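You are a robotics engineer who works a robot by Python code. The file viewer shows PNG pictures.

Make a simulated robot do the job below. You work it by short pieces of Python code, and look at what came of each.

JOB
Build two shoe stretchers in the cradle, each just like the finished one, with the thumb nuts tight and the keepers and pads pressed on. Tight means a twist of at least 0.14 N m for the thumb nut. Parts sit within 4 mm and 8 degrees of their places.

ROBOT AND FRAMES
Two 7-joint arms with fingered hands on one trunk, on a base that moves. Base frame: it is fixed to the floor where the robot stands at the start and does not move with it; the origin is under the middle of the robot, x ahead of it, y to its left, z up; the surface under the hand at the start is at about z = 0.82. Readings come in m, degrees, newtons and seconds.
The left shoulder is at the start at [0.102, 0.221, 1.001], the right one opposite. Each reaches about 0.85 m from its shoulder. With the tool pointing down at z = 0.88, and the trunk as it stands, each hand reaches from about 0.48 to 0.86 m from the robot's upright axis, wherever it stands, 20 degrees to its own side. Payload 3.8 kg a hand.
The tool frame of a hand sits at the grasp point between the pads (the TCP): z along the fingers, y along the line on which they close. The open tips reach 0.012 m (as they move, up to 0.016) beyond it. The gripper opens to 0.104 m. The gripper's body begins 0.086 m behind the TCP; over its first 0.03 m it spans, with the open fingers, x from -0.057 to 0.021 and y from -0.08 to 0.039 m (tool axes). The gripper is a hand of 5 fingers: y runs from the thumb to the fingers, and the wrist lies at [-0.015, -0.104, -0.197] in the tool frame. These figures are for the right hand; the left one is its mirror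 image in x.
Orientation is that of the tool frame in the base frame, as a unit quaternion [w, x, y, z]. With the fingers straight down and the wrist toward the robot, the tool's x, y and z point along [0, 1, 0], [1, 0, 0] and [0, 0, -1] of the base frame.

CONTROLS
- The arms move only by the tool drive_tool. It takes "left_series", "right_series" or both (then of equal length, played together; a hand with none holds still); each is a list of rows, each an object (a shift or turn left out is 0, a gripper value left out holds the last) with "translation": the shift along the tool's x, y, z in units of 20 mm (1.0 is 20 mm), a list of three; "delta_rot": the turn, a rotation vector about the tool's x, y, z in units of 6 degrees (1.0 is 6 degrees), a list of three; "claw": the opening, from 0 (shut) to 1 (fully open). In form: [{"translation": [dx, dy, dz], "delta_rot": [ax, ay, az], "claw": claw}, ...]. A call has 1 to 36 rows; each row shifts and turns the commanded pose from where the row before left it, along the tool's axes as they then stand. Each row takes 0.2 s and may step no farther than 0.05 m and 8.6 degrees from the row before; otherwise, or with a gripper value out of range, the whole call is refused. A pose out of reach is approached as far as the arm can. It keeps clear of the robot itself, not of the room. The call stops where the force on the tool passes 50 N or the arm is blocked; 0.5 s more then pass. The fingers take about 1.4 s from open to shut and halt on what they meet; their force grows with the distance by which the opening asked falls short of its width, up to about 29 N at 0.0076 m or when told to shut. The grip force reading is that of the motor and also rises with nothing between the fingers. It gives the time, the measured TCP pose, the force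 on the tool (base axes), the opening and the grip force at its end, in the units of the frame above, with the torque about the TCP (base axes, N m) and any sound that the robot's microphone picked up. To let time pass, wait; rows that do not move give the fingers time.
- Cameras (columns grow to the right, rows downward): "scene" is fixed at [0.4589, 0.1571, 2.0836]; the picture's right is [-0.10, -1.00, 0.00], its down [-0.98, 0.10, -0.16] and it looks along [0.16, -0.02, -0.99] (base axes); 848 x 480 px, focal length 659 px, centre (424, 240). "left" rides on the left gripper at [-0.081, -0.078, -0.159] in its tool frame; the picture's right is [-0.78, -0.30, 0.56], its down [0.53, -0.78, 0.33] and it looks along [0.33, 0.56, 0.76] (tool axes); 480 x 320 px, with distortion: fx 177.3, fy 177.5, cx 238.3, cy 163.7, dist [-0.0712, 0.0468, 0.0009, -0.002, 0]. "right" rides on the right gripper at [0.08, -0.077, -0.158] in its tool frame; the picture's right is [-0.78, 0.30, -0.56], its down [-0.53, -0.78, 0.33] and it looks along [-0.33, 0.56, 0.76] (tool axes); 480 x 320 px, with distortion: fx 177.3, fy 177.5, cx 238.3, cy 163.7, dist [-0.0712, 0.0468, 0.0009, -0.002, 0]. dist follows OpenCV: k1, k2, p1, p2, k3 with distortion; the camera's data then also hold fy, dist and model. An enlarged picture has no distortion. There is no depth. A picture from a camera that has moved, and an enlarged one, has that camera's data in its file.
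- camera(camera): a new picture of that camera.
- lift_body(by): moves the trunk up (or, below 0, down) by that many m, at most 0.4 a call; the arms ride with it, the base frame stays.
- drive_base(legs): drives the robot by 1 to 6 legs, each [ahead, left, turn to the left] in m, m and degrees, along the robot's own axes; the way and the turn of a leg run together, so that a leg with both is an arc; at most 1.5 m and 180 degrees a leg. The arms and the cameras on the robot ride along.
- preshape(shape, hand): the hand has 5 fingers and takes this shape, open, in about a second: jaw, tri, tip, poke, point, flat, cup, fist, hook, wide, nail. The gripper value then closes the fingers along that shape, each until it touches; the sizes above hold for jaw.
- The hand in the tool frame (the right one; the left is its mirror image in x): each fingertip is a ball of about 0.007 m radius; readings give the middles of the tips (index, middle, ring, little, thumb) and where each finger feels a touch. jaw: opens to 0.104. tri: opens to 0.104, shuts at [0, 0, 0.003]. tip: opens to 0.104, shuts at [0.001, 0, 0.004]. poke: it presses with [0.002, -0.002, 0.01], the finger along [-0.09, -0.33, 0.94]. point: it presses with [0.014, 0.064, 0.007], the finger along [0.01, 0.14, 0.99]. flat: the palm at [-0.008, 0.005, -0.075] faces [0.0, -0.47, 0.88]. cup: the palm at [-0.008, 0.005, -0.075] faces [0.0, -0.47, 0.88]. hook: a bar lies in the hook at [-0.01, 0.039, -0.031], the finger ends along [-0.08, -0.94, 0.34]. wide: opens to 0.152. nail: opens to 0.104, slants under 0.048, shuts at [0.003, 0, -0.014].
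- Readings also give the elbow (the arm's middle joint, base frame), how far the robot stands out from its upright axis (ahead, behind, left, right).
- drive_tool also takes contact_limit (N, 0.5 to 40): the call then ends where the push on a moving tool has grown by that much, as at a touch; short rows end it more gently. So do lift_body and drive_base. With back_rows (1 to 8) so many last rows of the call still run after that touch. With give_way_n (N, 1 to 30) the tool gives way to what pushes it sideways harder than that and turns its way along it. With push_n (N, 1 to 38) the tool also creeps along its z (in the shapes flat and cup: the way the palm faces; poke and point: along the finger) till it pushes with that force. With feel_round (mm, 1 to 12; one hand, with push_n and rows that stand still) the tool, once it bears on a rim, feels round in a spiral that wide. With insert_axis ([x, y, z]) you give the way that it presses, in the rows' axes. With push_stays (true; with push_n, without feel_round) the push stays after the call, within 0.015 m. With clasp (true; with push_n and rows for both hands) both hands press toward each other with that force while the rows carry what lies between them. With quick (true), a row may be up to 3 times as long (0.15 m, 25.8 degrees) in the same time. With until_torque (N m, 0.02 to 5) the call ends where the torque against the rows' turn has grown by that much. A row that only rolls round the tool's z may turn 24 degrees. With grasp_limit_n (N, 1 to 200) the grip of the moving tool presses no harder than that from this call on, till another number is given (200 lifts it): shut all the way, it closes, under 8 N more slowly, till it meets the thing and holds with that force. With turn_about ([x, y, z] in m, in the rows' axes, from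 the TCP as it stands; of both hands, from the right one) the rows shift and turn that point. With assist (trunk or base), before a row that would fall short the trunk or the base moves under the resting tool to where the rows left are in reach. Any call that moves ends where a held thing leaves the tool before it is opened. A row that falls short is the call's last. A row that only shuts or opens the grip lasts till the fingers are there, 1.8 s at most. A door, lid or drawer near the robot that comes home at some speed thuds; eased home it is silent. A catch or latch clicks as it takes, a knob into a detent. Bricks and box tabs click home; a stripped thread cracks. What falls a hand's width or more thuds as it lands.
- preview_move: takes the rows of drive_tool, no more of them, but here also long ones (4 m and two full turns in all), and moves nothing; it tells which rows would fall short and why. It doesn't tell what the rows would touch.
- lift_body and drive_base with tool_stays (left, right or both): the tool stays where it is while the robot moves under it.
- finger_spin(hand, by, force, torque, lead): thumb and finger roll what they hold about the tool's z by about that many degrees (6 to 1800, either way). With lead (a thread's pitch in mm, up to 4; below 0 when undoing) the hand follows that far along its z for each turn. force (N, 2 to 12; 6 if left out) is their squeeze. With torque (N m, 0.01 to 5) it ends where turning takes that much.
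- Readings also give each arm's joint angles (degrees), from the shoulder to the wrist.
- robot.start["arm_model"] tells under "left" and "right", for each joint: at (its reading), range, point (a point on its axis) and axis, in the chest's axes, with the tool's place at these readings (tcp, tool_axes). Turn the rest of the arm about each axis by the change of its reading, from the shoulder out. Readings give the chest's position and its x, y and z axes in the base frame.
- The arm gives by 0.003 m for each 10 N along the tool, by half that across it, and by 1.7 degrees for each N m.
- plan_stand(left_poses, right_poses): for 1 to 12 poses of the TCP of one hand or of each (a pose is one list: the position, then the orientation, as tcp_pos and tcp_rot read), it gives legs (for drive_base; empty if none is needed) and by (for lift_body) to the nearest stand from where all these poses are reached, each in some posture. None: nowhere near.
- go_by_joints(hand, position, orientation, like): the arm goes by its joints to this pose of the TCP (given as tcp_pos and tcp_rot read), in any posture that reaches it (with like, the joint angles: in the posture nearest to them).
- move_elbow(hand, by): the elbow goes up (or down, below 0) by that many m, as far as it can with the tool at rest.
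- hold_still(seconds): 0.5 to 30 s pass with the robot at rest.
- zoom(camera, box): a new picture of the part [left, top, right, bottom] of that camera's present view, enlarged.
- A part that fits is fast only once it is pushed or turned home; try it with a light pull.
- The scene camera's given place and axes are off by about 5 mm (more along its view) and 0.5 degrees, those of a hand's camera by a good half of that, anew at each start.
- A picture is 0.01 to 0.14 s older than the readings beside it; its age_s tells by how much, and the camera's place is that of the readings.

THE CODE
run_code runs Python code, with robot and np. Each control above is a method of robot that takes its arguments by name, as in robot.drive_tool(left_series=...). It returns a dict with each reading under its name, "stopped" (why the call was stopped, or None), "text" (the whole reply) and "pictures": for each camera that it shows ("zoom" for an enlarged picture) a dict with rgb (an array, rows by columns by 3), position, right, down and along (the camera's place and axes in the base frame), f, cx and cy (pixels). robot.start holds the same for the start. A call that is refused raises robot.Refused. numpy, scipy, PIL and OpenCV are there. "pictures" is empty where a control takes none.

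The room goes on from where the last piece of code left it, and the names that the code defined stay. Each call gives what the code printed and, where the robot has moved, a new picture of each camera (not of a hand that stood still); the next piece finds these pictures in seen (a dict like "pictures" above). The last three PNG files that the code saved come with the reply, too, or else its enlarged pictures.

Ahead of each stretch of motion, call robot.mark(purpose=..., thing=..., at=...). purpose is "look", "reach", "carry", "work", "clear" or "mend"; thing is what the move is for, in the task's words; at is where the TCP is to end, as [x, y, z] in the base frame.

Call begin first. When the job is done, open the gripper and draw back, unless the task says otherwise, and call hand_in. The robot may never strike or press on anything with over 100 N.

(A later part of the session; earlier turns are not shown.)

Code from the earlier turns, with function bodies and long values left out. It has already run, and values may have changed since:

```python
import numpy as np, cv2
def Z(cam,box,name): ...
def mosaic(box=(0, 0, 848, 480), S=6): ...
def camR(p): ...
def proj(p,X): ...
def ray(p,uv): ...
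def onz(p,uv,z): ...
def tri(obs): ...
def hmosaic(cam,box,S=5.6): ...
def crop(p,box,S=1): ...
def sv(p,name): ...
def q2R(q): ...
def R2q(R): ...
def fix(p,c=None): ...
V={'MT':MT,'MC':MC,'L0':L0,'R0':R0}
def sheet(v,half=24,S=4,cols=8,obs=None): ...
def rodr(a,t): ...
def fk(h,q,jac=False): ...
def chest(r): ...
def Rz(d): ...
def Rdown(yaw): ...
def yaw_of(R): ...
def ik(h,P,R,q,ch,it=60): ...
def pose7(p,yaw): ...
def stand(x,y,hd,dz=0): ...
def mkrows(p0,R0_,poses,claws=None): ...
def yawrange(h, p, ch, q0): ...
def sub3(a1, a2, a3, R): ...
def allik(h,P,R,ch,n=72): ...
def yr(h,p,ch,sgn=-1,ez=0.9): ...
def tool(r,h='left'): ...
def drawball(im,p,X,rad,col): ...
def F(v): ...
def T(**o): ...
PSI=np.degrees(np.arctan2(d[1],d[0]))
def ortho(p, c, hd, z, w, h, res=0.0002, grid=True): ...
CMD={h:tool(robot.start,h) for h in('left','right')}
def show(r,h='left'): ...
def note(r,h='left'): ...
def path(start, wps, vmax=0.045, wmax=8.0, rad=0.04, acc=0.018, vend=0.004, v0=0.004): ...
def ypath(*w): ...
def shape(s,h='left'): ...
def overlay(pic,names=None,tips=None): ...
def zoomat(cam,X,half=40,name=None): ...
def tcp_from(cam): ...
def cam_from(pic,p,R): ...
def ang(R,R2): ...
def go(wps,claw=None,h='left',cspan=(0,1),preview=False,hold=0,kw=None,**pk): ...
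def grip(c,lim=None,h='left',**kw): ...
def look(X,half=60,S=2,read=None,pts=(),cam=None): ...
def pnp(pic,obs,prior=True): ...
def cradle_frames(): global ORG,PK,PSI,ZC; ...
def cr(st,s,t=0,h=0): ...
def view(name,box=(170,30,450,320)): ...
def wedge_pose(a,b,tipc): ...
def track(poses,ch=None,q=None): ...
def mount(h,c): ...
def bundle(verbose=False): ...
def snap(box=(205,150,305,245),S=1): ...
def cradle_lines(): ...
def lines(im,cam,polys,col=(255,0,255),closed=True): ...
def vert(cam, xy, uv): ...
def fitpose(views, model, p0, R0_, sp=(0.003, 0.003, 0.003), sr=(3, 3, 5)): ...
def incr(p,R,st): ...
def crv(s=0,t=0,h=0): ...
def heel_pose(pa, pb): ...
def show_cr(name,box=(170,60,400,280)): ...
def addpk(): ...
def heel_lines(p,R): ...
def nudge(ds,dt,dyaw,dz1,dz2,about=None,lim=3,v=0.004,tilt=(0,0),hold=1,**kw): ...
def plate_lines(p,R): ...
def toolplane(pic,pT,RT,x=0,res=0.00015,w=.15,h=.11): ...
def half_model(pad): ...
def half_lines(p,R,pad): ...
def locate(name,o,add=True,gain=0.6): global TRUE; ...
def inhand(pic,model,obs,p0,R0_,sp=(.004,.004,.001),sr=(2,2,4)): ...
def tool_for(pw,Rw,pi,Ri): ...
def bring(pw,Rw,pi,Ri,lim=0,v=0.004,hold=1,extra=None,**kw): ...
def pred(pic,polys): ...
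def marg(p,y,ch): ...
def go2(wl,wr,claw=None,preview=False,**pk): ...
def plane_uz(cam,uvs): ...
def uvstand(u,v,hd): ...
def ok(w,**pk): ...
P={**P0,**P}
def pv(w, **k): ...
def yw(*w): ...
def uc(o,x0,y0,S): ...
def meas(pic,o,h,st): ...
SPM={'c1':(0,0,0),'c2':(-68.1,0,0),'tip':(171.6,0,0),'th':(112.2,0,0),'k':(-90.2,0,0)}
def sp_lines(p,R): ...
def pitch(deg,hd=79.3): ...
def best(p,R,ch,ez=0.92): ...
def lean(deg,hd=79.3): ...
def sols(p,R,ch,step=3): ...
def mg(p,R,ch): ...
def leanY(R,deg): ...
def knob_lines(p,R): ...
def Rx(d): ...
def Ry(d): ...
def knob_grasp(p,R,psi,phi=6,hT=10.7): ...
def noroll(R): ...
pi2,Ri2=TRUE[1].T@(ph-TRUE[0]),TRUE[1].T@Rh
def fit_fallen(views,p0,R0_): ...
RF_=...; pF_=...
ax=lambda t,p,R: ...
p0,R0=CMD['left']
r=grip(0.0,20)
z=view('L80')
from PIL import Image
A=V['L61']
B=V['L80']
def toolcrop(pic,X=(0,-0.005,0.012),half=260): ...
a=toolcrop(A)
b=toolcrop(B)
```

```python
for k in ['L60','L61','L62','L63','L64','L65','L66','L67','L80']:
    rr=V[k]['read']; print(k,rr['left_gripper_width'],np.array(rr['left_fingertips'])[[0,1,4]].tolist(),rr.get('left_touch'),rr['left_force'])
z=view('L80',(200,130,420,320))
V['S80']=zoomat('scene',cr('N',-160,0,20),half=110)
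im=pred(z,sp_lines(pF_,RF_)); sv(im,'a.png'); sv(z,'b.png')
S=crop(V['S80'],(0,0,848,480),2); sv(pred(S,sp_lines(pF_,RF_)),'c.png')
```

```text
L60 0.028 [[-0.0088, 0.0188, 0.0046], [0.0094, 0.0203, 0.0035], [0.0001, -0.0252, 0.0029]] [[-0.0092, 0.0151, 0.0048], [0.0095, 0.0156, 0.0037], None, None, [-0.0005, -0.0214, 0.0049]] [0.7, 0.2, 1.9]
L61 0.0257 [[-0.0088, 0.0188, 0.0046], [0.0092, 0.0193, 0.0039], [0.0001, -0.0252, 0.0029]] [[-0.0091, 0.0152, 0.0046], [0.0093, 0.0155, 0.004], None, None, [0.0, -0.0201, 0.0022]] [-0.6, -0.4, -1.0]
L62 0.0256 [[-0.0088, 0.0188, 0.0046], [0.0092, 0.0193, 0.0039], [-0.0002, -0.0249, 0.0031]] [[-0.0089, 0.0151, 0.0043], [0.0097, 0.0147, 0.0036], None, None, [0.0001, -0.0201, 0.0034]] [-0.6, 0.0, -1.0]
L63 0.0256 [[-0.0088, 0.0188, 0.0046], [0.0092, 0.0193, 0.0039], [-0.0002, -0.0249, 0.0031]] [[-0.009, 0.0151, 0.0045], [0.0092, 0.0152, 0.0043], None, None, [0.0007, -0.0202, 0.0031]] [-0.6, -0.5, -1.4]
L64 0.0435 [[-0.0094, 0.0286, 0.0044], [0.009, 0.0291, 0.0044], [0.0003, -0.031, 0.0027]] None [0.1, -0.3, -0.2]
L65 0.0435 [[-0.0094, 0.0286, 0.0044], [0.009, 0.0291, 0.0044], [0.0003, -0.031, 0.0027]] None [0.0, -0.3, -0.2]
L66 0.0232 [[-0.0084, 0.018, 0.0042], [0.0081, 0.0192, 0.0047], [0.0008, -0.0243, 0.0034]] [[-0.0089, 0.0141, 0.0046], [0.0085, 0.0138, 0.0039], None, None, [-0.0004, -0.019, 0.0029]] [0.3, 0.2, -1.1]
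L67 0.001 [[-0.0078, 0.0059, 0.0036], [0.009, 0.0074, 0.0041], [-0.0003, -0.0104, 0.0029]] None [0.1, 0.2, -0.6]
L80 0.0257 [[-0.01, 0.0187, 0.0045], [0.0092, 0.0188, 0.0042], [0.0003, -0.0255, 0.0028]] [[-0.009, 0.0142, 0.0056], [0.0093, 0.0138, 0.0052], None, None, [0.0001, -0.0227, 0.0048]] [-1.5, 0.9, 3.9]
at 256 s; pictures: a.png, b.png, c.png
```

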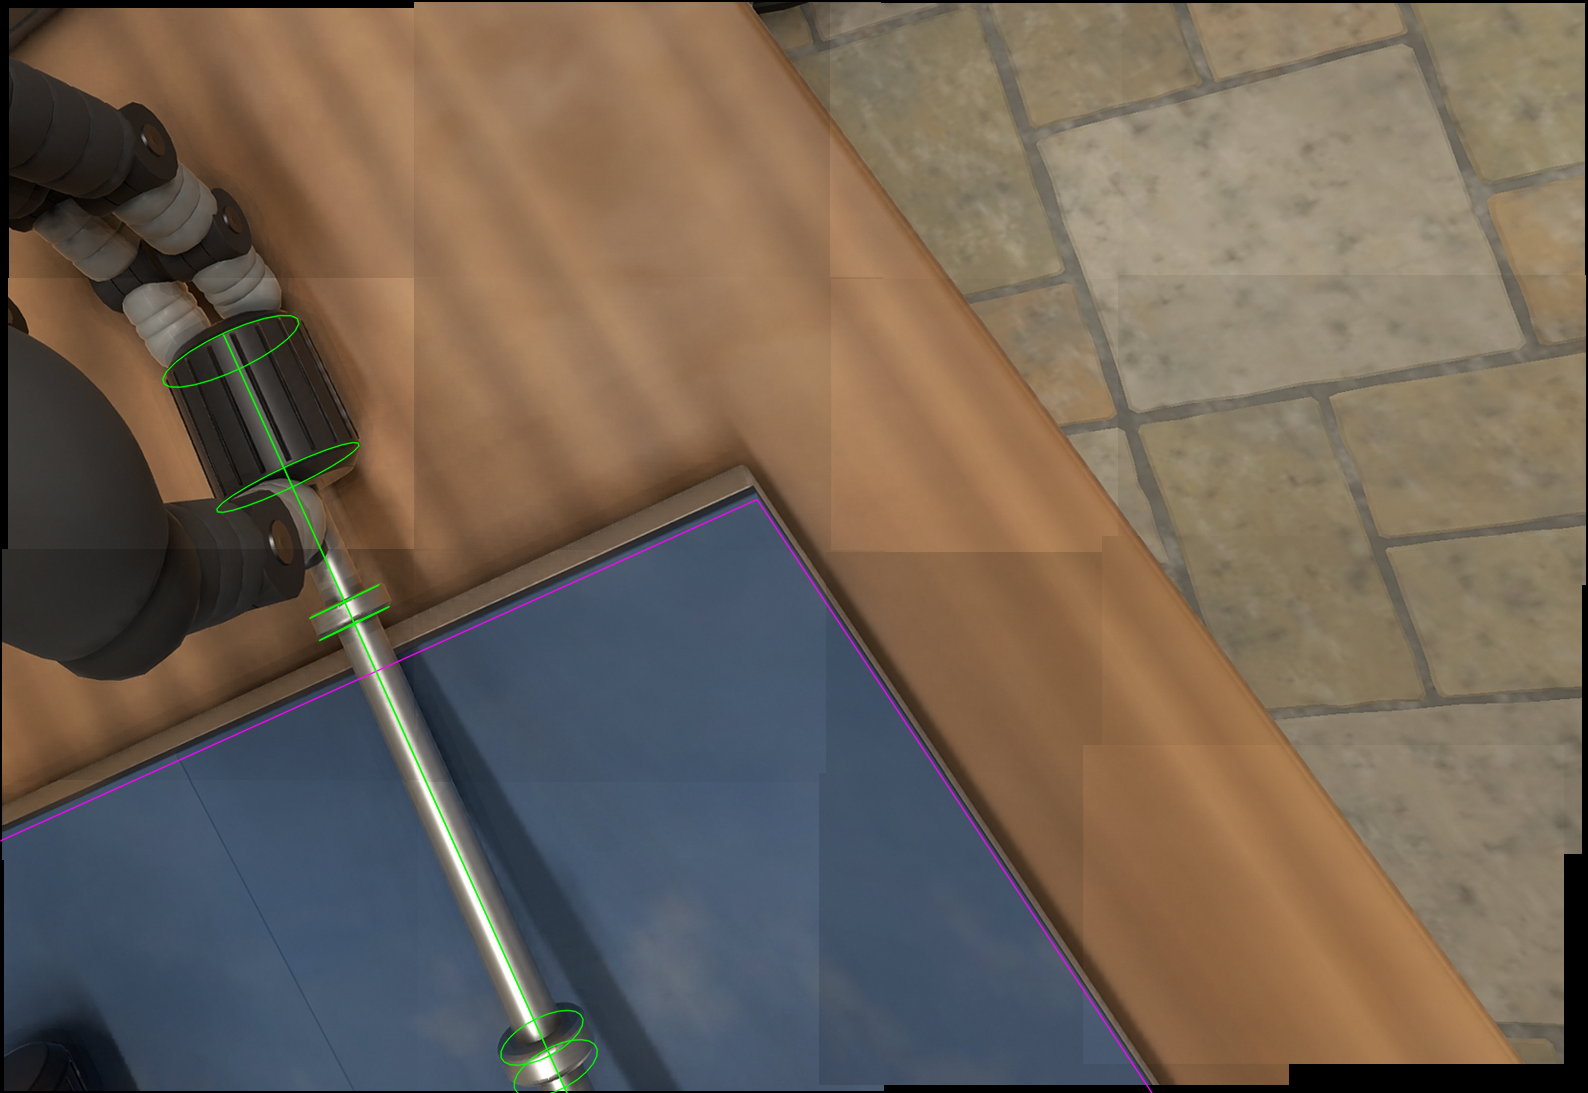

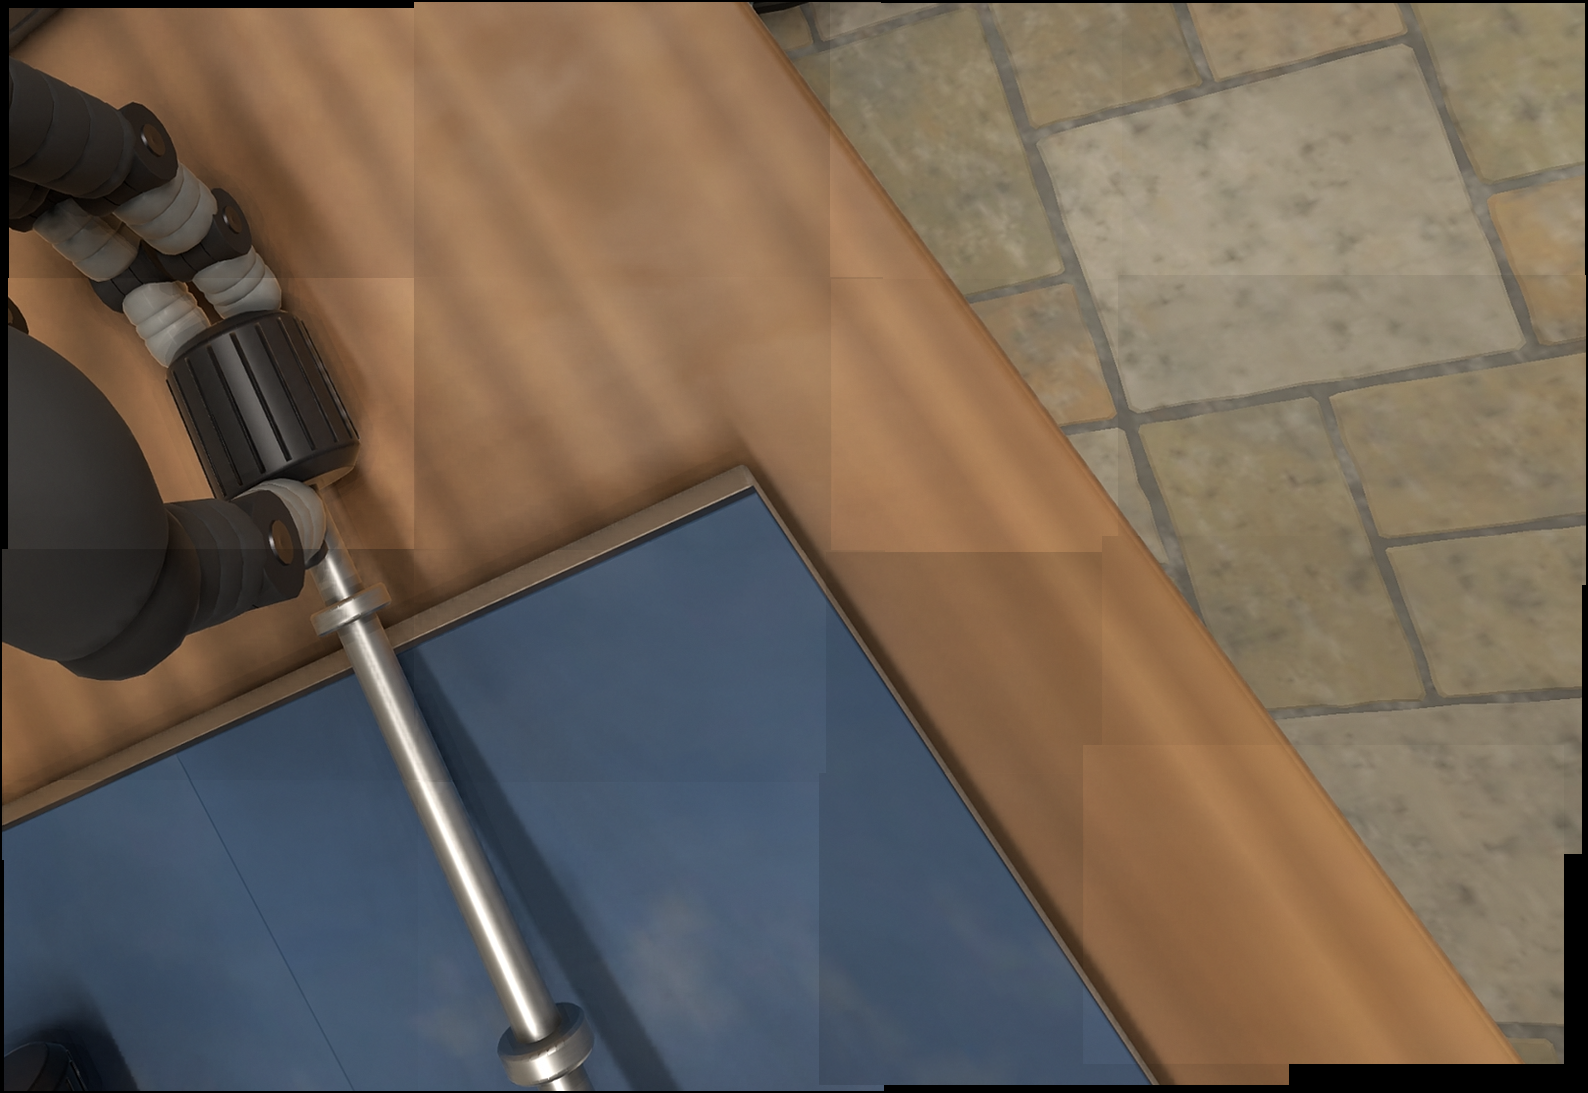

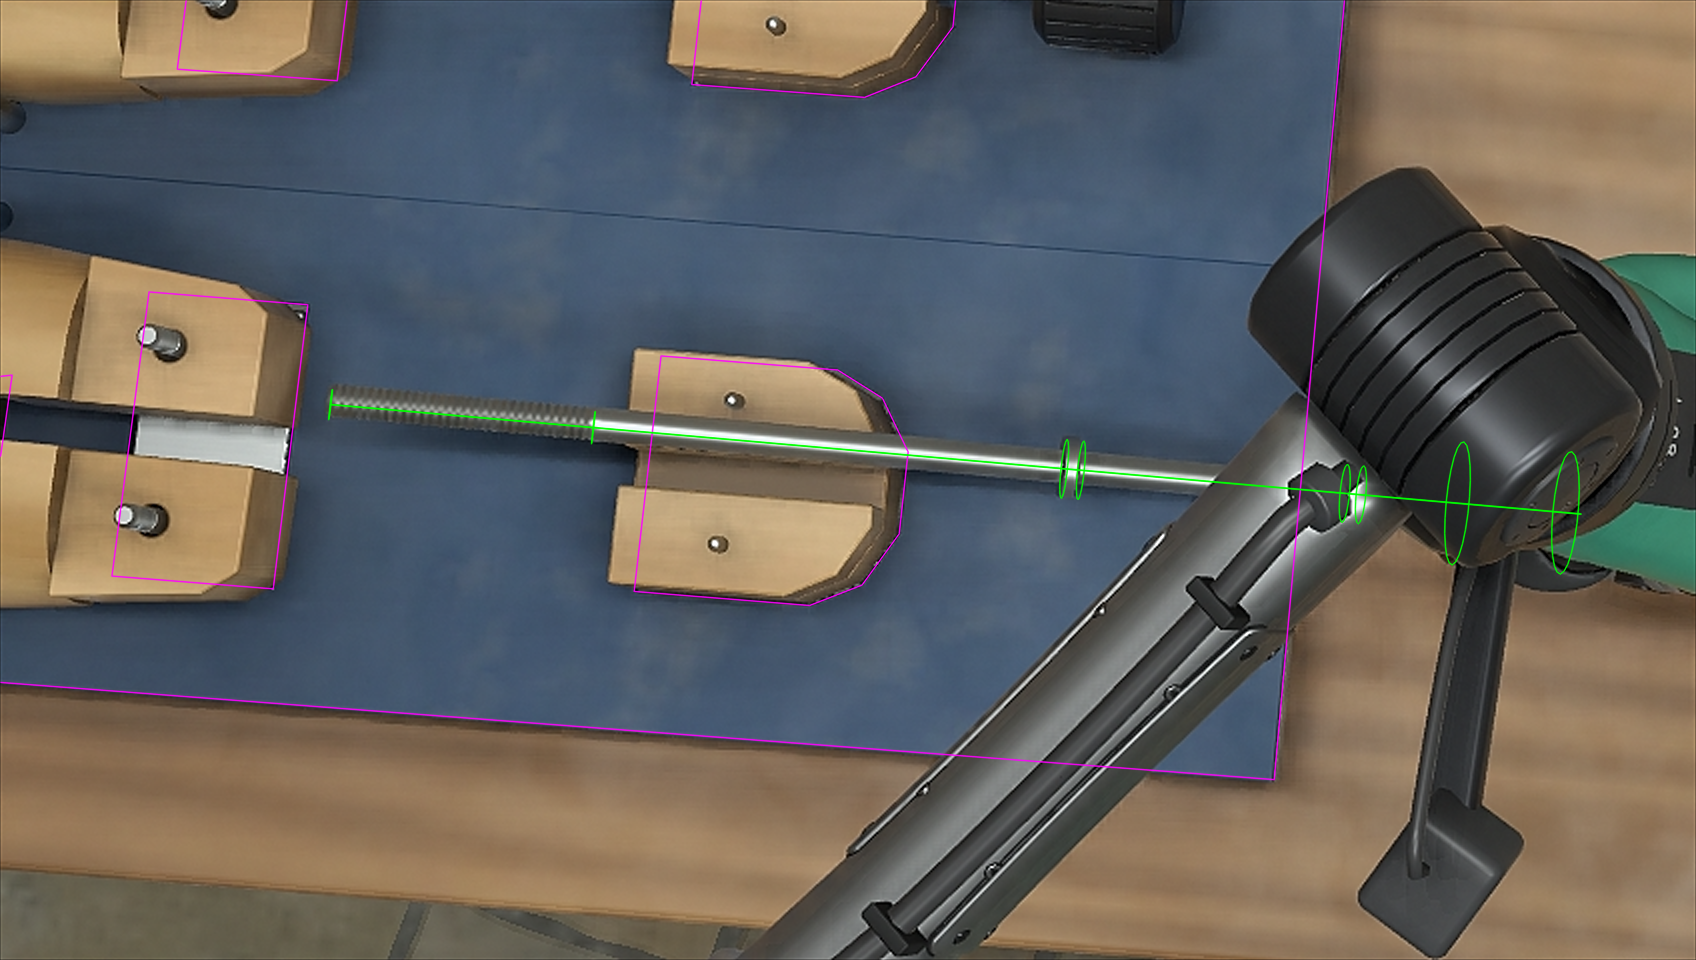

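```python
z=V['L80']
# in-hand pose from the hand camera (read pose) + scene
pr,Rr=tool(z['read'])
pw,Rw=fitpose([(fix(z),{'c1':(546,1046),'c2':(350,610),'kc':(263,408)}),(fix(crop(V['S80'],(0,0,848,480),2)),{'tip':(332,402),'c1':(1073,468)})],SPM,pF_,RF_,sp=(.002,.002,.001),sr=(.1,.5,2))
Rw=noroll(Rw); print(incr(pw,Rw,'N'))
pi3=Rr.T@(pw-pr); Ri3=Rr.T@Rw
print(pi3,Ri3, 'front face centre',pi3+Ri3@[-.0902,0,0],'first',pi2+Ri2@[-.0902,0,0])
th=np.array([0.0003,-0.0255,0.0028]); print('thumb in spindle frame',Ri3.T@(th-pi3)*1000,' first',Ri2.T@(np.array([-0.0002,-0.0249,0.0031])-pi2)*1000)
fi=np.array([0.0,0.0188,0.0044]); print('fingers',Ri3.T@(fi-pi3)*1000,' first',Ri2.T@(fi-pi2)*1000)
```

```text
fit res [3.5, -0.3, 0.1, -3.5, -3.2, -0.3, -2.8, -0.6, -0.6, -2.3]
  shift [ 0.7607 -0.2991  1.8505] turn [ 0.034  -0.1573  0.0378] sd [0.2  0.16 0.32] [0.1  0.51 0.14]
(array([-214.12,   -8.13,   26.77]), array([  0.03, -14.66,   0.22]))
[ 0.0022 -0.1073  0.0293] [[-0.0008 -1.      0.0011]
 [-0.9804  0.0006 -0.1969]
 [ 0.1969 -0.0013 -0.9804]] front face centre [ 0.0022 -0.0189  0.0116] first [ 0.0009 -0.0179  0.0137]
thumb in spindle frame [-85.4454   1.9517   9.9097]  first [-84.9406   1.088   11.5762]
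fingers [-128.5633    2.2758   -0.3802]  first [-127.8971    0.8641    3.4453]
at 256 s; pictures: none, as the robot has not moved
```

```python
def spR(pitch,dyaw=0): return Rz(PSI+dyaw)@Ry(-pitch)
W=[tool_for(cr('N',-213,-7.5,37),spR(10.5,0.2),pi3,Ri3),tool_for(cr('N',-197,-1,47),spR(4.5),pi3,Ri3),tool_for(cr('N',-104.85,0.5,47),spR(2.5,-0.1),pi3,Ri3)]
for w in W: print(w[0])
if ok(W,vmax=0.07,wmax=14):
    robot.mark(purpose='carry',thing='second spindle',at=W[-1][0].tolist())
    r=go(W,vmax=0.07,wmax=14,hold=2)
    z=view('L81',(200,130,420,320)); V['S81']=zoomat('scene',cr('N',-60,0,30),half=110)
    pw=CMD['left'][0]+CMD['left'][1]@pi3; Rw=CMD['left'][1]@Ri3
    sv(lines(overlay(z),fix(z),sp_lines(pw,Rw),(0,255,0)),'a.png'); sv(pred(crop(V['S81'],(0,0,848,480),2),sp_lines(pw,Rw)),'b.png')
```

```text
[0.5377 0.2067 0.8638]
[0.5338 0.223  0.8854]
[0.5492 0.3139 0.8893]
6 rows: every row is in reach
t=258.0 stop=None p=[0.5504 0.3145 0.8892] yaw=-100.51 tilt=13.61 F=[0.4, 0.0, -1.4] M=[-0.09, 0.03, 0.01] w=0.0252 g=19.9
   q | [119.0, 115.6, -79.8, 112.9, 117.2, -103.4, -71.3] | elbow | [0.2779, 0.4556, 0.9924] | left_mean force: [-0.09, 0.04, -1.22] | left_touch: [[-0.0081, 0.015, 0.0056], [0.0091, 0.0153, 0.0053], -, -, [0.0002, -0.0211, 0.0038]] | right_mean force: [0.18, -0.05, 0.11] | left joints allow a turn about the tool's z of: [110.0, -80.0]
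   rows 8 err mm [ 1.2376  0.5715 -0.116 ] deg [-0.2313  0.0899  0.2871]
at 258 s; pictures: scene, left, a.png, b.png
```

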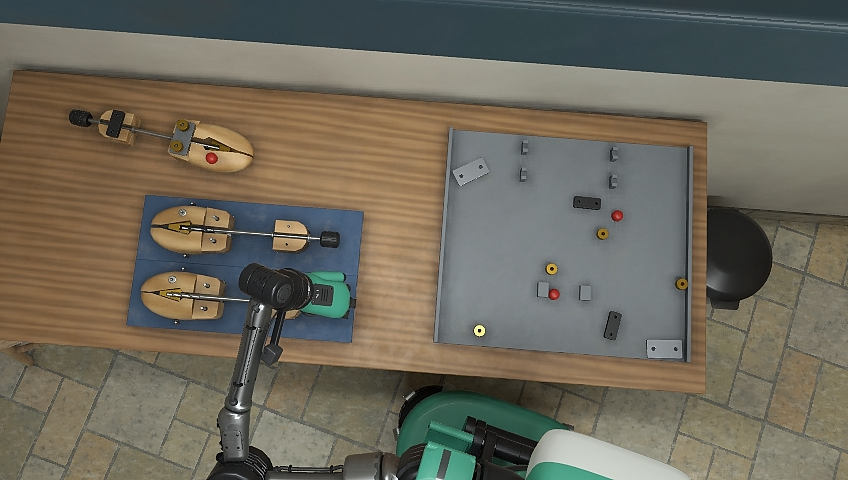

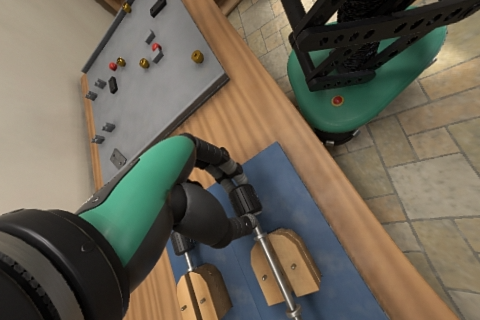

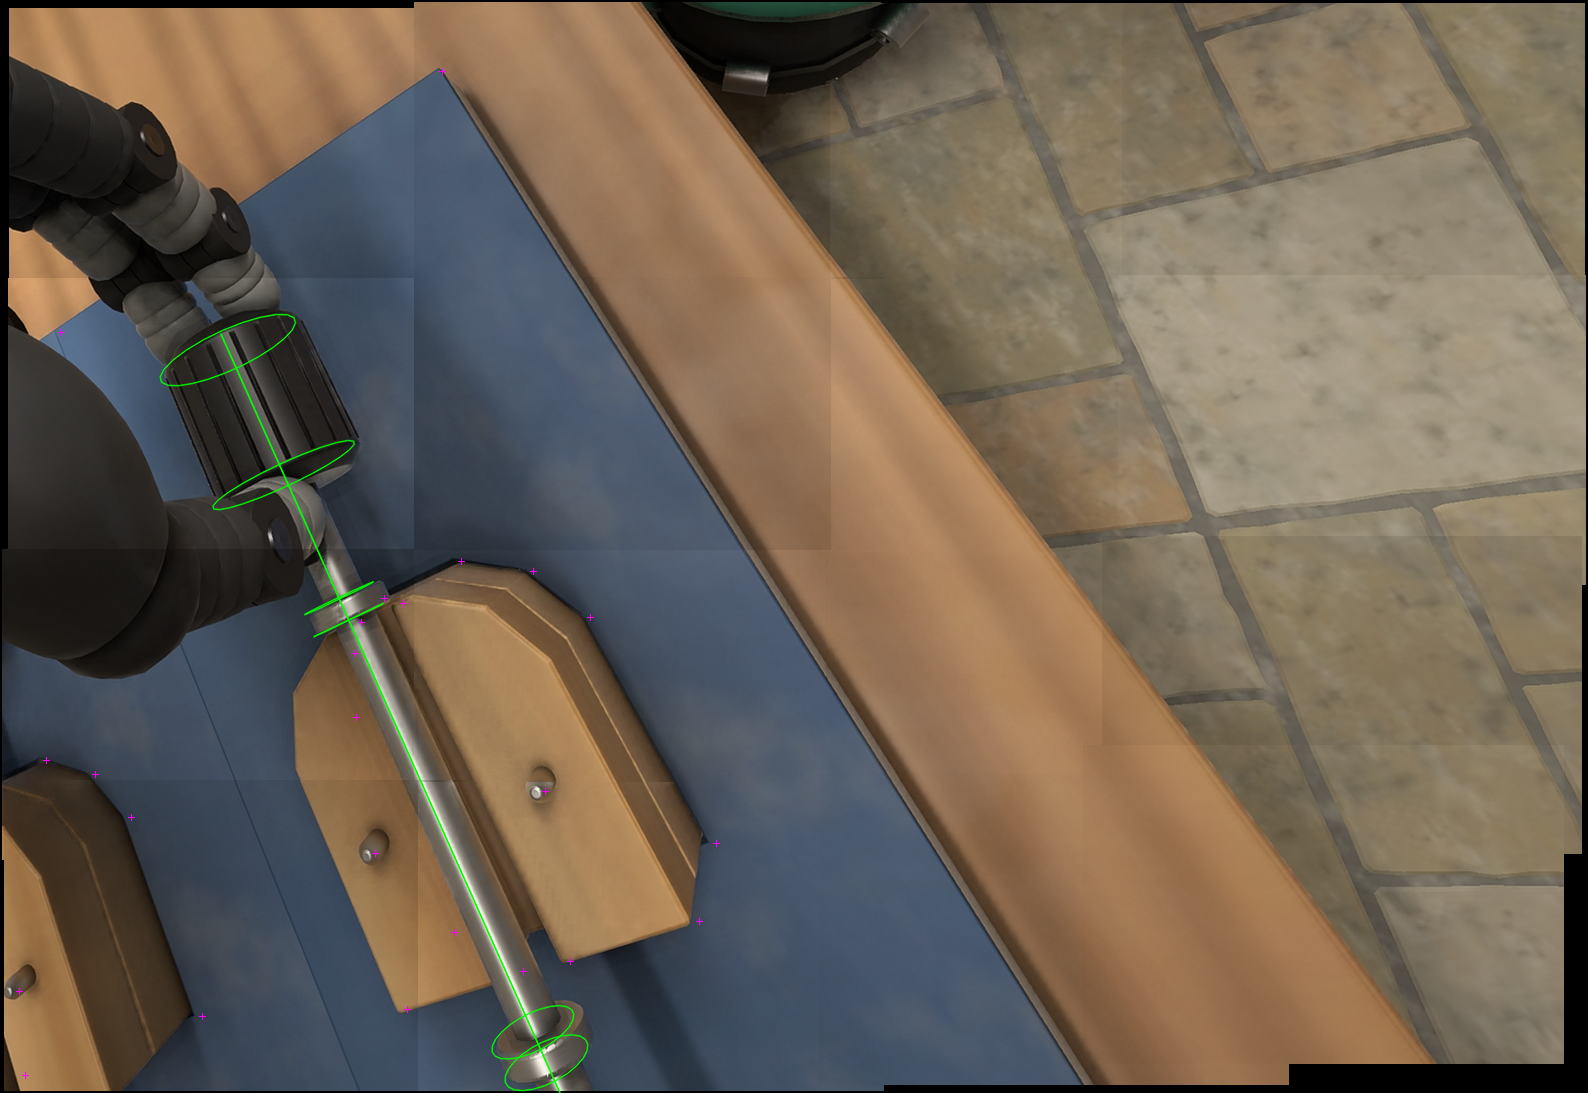

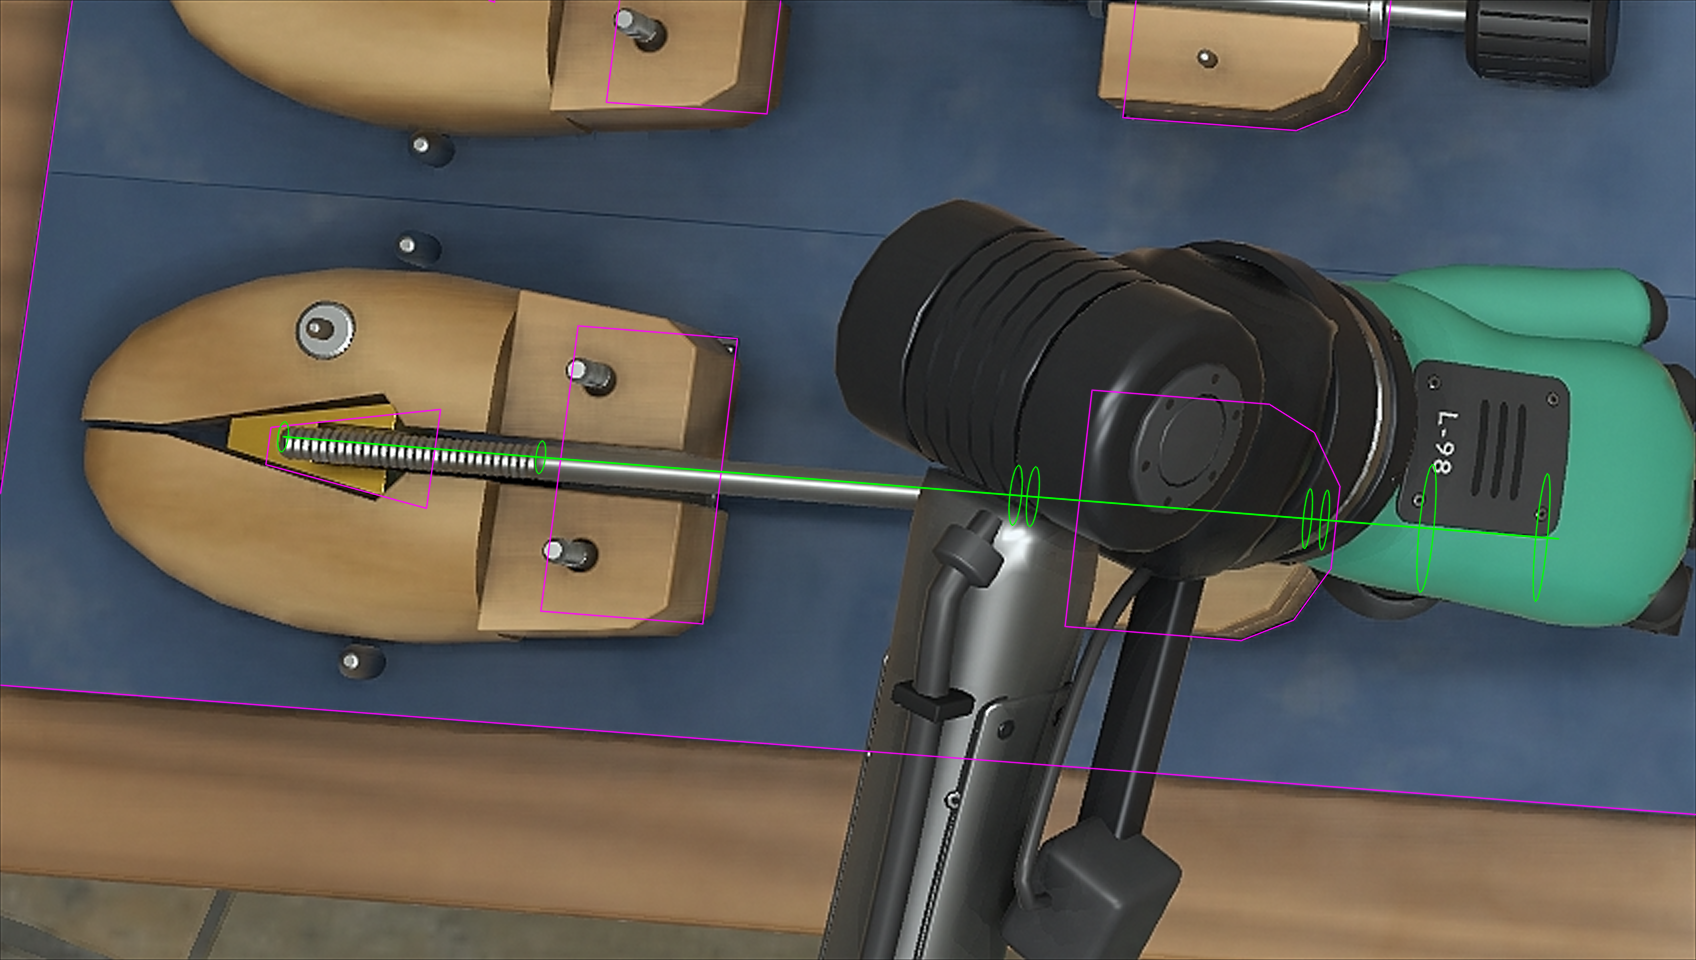

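```python
z=V['L81']; q=fix(z)
for n in P:
    Y=(P[n]-q['position'])@camR(q).T
    if Y[2]>0.02:
        uv=proj(q,P[n])
        if 0<uv[0]<1588 and 0<uv[1]<1093: print(n,np.round(uv),incr(P[n],np.eye(3),'N')[0])
sv(crop(z,(250,500,800,1093),2.5),'a.png'); sv(crop(z,(0,0,550,400),2.5),'b.png')
```

```text
cNR [442.  72.] [-266.43   61.96    0.05]
Fh0 [  26. 1076.] [-107.38 -153.6     0.04]
Fh7 [ 202. 1017.] [-107.28  -96.32    0.04]
Nh0 [454. 932.] [-107.13  -28.73   -0.06]
Nh7 [716. 844.] [-107.16   28.76   -0.1 ]
Nh1 [357. 718.] [-150.4   -28.68   -0.06]
Fh4 [ 47. 760.] [-170.05 -115.38    0.  ]
Fh5 [ 95. 775.] [-162.19 -102.25    0.  ]
Fh6 [131. 818.] [-150.12  -96.19    0.  ]
Nh2 [354. 654.] [-162.31  -22.54    0.  ]
Nh3 [385. 598.] [-169.92   -9.93    0.  ]
Nh4 [461. 561.] [-169.82   10.08    0.  ]
Nh5 [533. 571.] [-162.11   23.11    0.  ]
Nh6 [591. 618.] [-149.92   29.      0.  ]
pinFl [ 19. 991.] [-133.98 -107.     38.83]
pinNr [376. 853.] [-134.38  -16.6    38.73]
pinNl [545. 791.] [-134.08   17.42   38.79]
hN_gfr [524. 971.] [-108.06   -4.61   29.3 ]
hN_gfl [570. 961.] [-108.52    5.21   32.13]
hN_grr [361. 623.] [-168.83   -4.19   29.3 ]
hN_grl [404. 604.] [-168.65    5.68   29.3 ]
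hN_fr [ 407. 1009.] [-108.64  -27.59   31.41]
hN_fl [700. 921.] [-108.52   28.39   32.21]
seamR [ 61. 332.] [-266.23  -62.35    0.  ]
cNRb [442.  72.] [-266.43   61.96    0.05]
at 258 s; pictures: a.png, b.png
```

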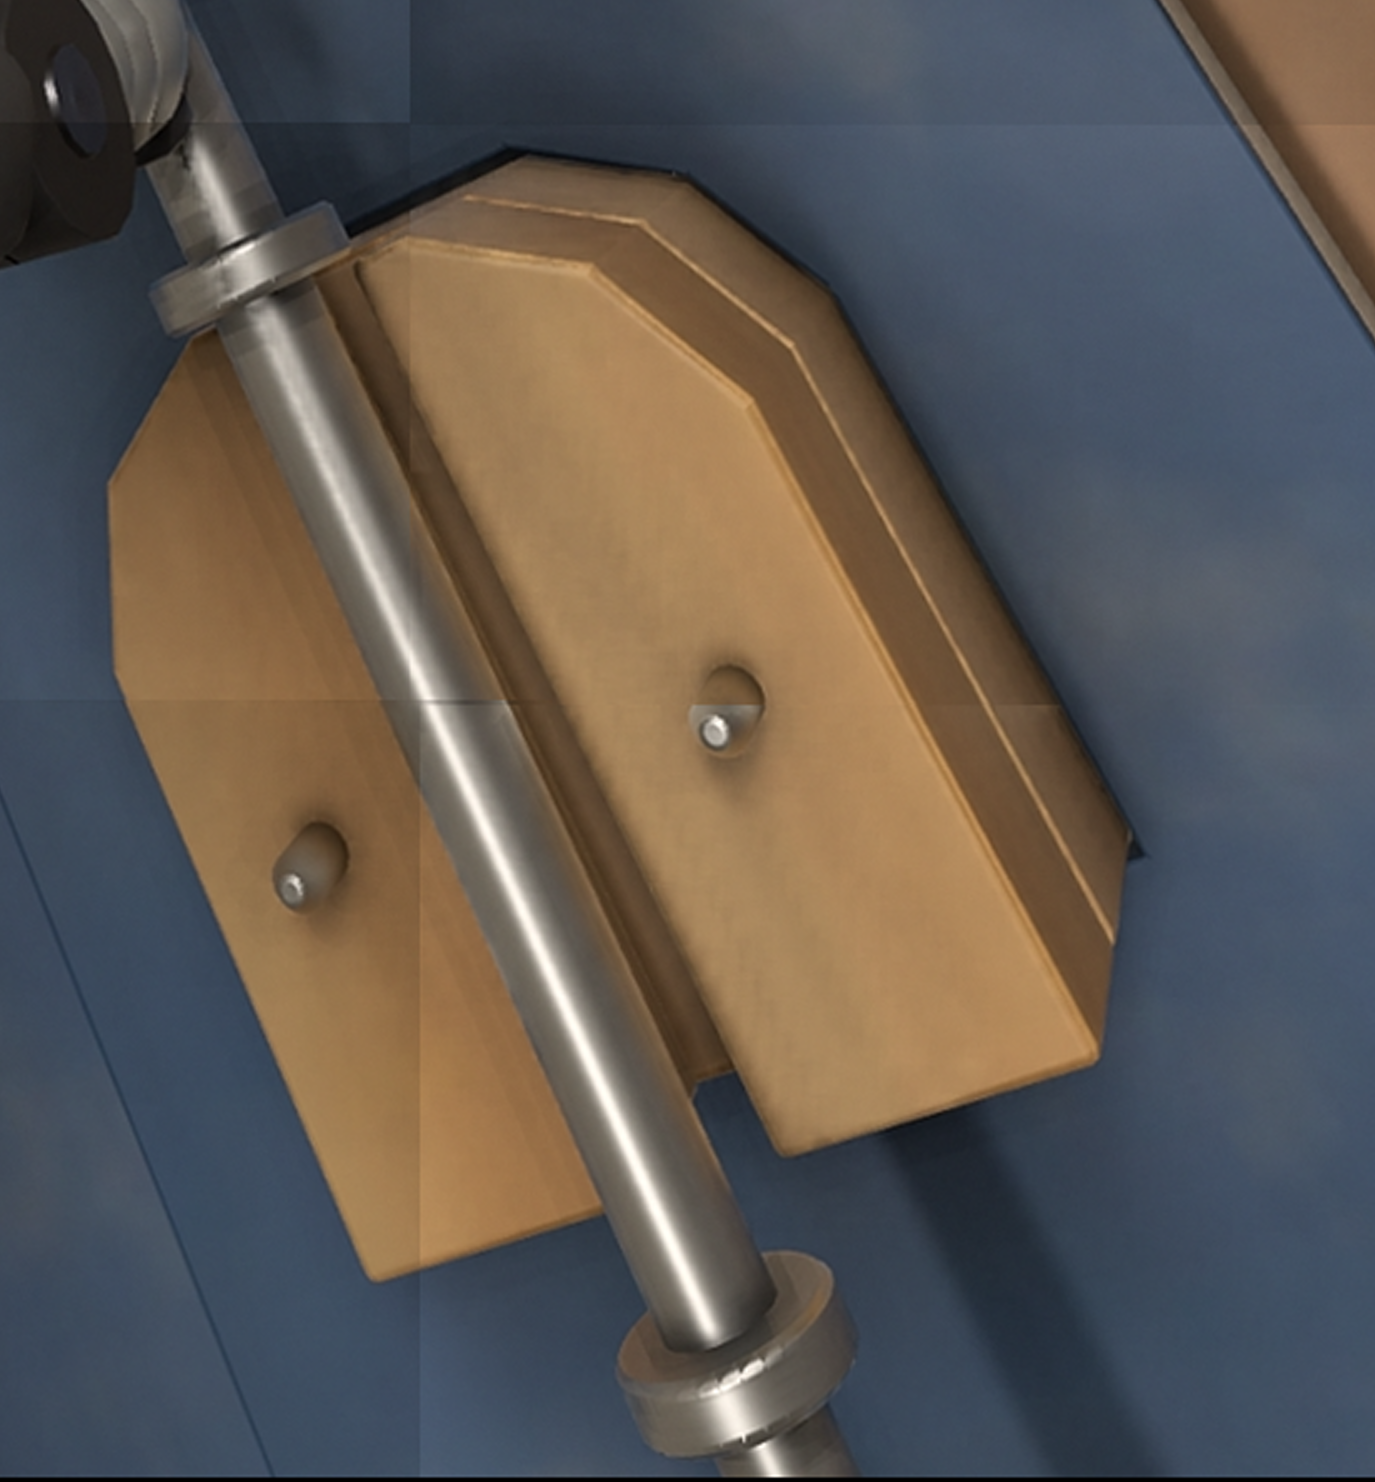

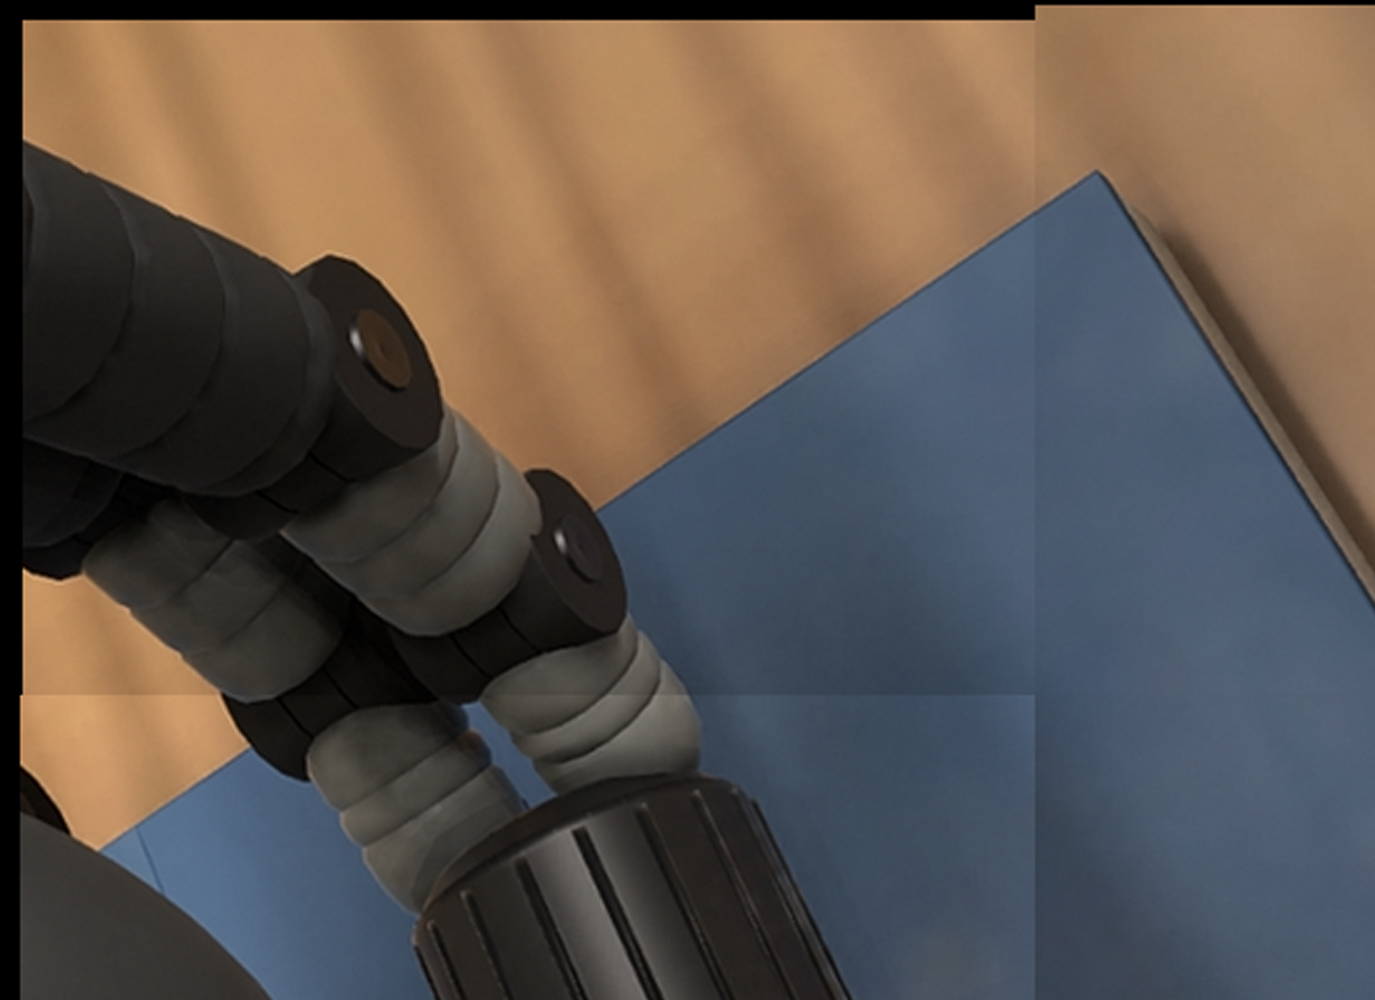

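```python
o=uc({'pinNl':(714,733),'pinNr':(292,889),'Nh7':(1146,856),'Nh4':(507,146),'Nh5':(683,172),'hN_fl':(1099,1058),'hN_gfl':(785,1157),'hN_fr':(373,1281)},250,500,2.5)
o.update(uc({'cNR':(1098,170),'seamR':(137,826)},0,0,2.5)); o['pinFl']=(12,992); o['Fh7']=(194,1016)
c=locate('L81',o,add=False,gain=0.0)
oo=uc({'c1':(738,1353),'c2':(250,272)},250,500,2.5); oo['kc']=(263,407)
S2=fix(crop(V['S81'],(0,0,848,480),2))
pw0=TRUE[0]+TRUE[1]@pi3; Rw0=TRUE[1]@Ri3
pw,Rw=fitpose([(c,oo),(S2,{'tip':(281,442),'th':(541,461)})],SPM,pw0,Rw0,sp=(.002,.002,.002),sr=(.1,1.0,2))
Rw=noroll(Rw); print(incr(pw,Rw,'N'),'tip',incr(pw+Rw@[.1716,0,0],Rw,'N')[0])
sv(lines(z['rgb'].copy(),c,sp_lines(pw,Rw),(0,255,0)),'a.png')
print(meas(crop(V['S81'],(0,0,848,480),2),{'studr':(576,368),'studl':(553,550)},57,'N'))
```

```text
pnp res [0.7, -1.0, -0.0, -1.5, 0.5, 1.9, 1.4, 2.2, 3.0, 1.8, 1.7, -0.5, -2.6, -0.1, -0.9, -2.1, -3.4, 0.6, -0.8, 0.2, -2.0, -0.2, 0.7, 0.4] d [ 1.6884 -0.1592  1.2474] [-0.1822  0.0322  0.0215]
  vision tcp [0.5496 0.3151 0.889 ] yaw -100.54 minus cmd [ 0.4083  1.2155 -0.3361] [-0.2906 -0.1829  0.1863] minus reading [-0.8293  0.644  -0.2201]
fit res [-0.1, 0.8, 0.6, -2.4, -0.7, 1.6, 2.6, -1.0, -0.6, 1.6]
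  shift [-1.4504 -0.1636 -1.891 ] turn [ 0.0399 -0.8335 -0.4686] sd [0.26 0.16 0.52] [0.1 1.  0.1]
(array([-104.01,    2.07,   44.29]), array([-0.01, -2.44, -0.34])) tip [67.43  1.05 51.61]
studr [  0.03 -20.71  57.  ]; studl [-0.06 21.64 57.  ]; 
{'studr': array([0.6124, 0.5219, 0.8965]), 'studl': array([0.5707, 0.5297, 0.8965])}
at 258 s; pictures: a.png
```

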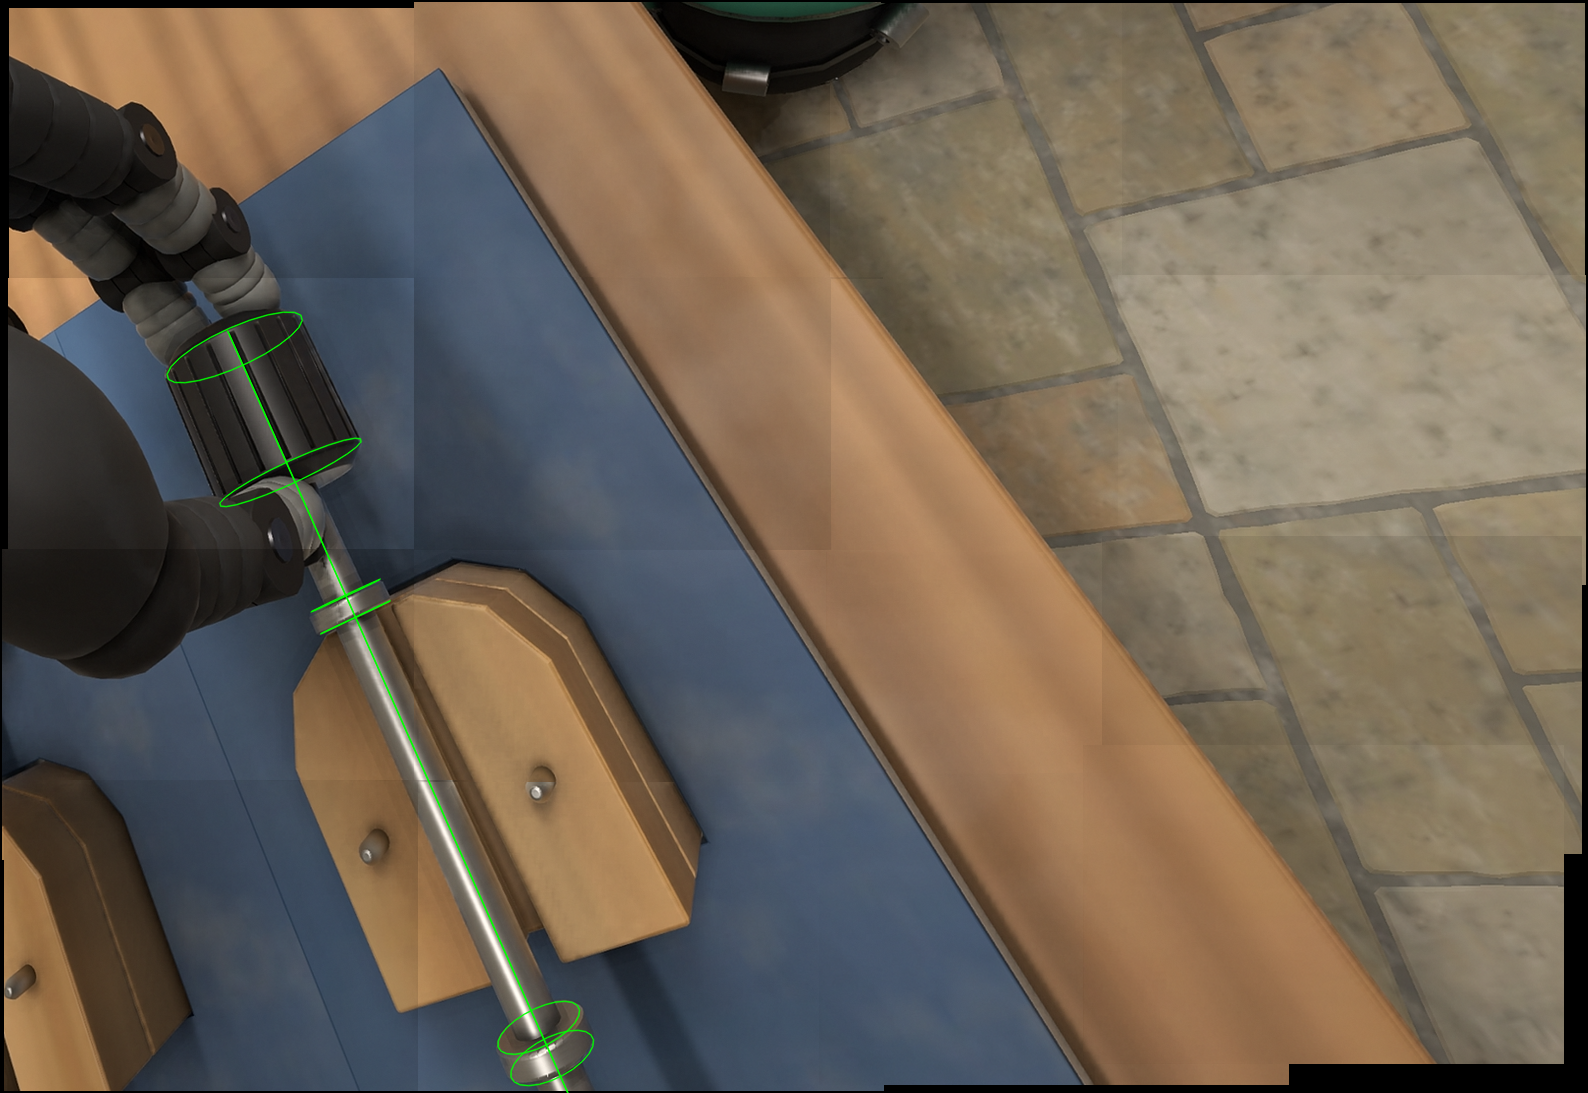

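```python
pc,Rc=CMD['left']
pe=pc+0.5*((TRUE[0]+tool(z['read'])[0])/2-pc)*0  # keep cmd; offsets are taken from the fitted part pose
pi4=Rc.T@(pw-pc); Ri4=Rc.T@Rw
tp,tR=tool_for(cr('N',-104.85,0.6,39.5),spR(0.6,-0.12),pi4,Ri4)
robot.mark(purpose='carry',thing='second spindle',at=tp.tolist())
r=bring(cr('N',-104.85,0.6,39.5),spR(0.6,-0.12),pi4,Ri4,lim=3,v=0.004,hold=1)
z=view('L82',(200,130,330,320)); V['S82']=zoomat('scene',cr('N',20,0,30),half=70)
pw=CMD['left'][0]+CMD['left'][1]@pi4; Rw=CMD['left'][1]@Ri4
sv(crop(z,(0,0,z['rgb'].shape[1],z['rgb'].shape[0]),1.5),'a.png'); sv(crop(V['S82'],(0,0,848,480),2),'b.png')
```

```text
t=258.6 stop=None p=[0.5518 0.3131 0.8889] yaw=-100.60 tilt=11.90 F=[-0.4, 0.1, -2.8] M=[-0.04, 0.0, 0.01] w=0.0252 g=19.8
   q | [119.1, 115.4, -80.4, 111.9, 118.3, -102.8, -72.0] | elbow | [0.2794, 0.459, 0.9927] | left_touch: [[-0.0088, 0.0154, 0.0046], [0.0086, 0.0151, 0.0045], -, -, [0.0003, -0.0214, 0.0028]] | left joints allow a turn about the tool's z of: [30.0, -90.0]
   rows 2 err mm [0.8845 0.115  0.7761] deg [-0.1332 -0.0835 -0.0533]
at 259 s; pictures: scene, a.png, b.png
```

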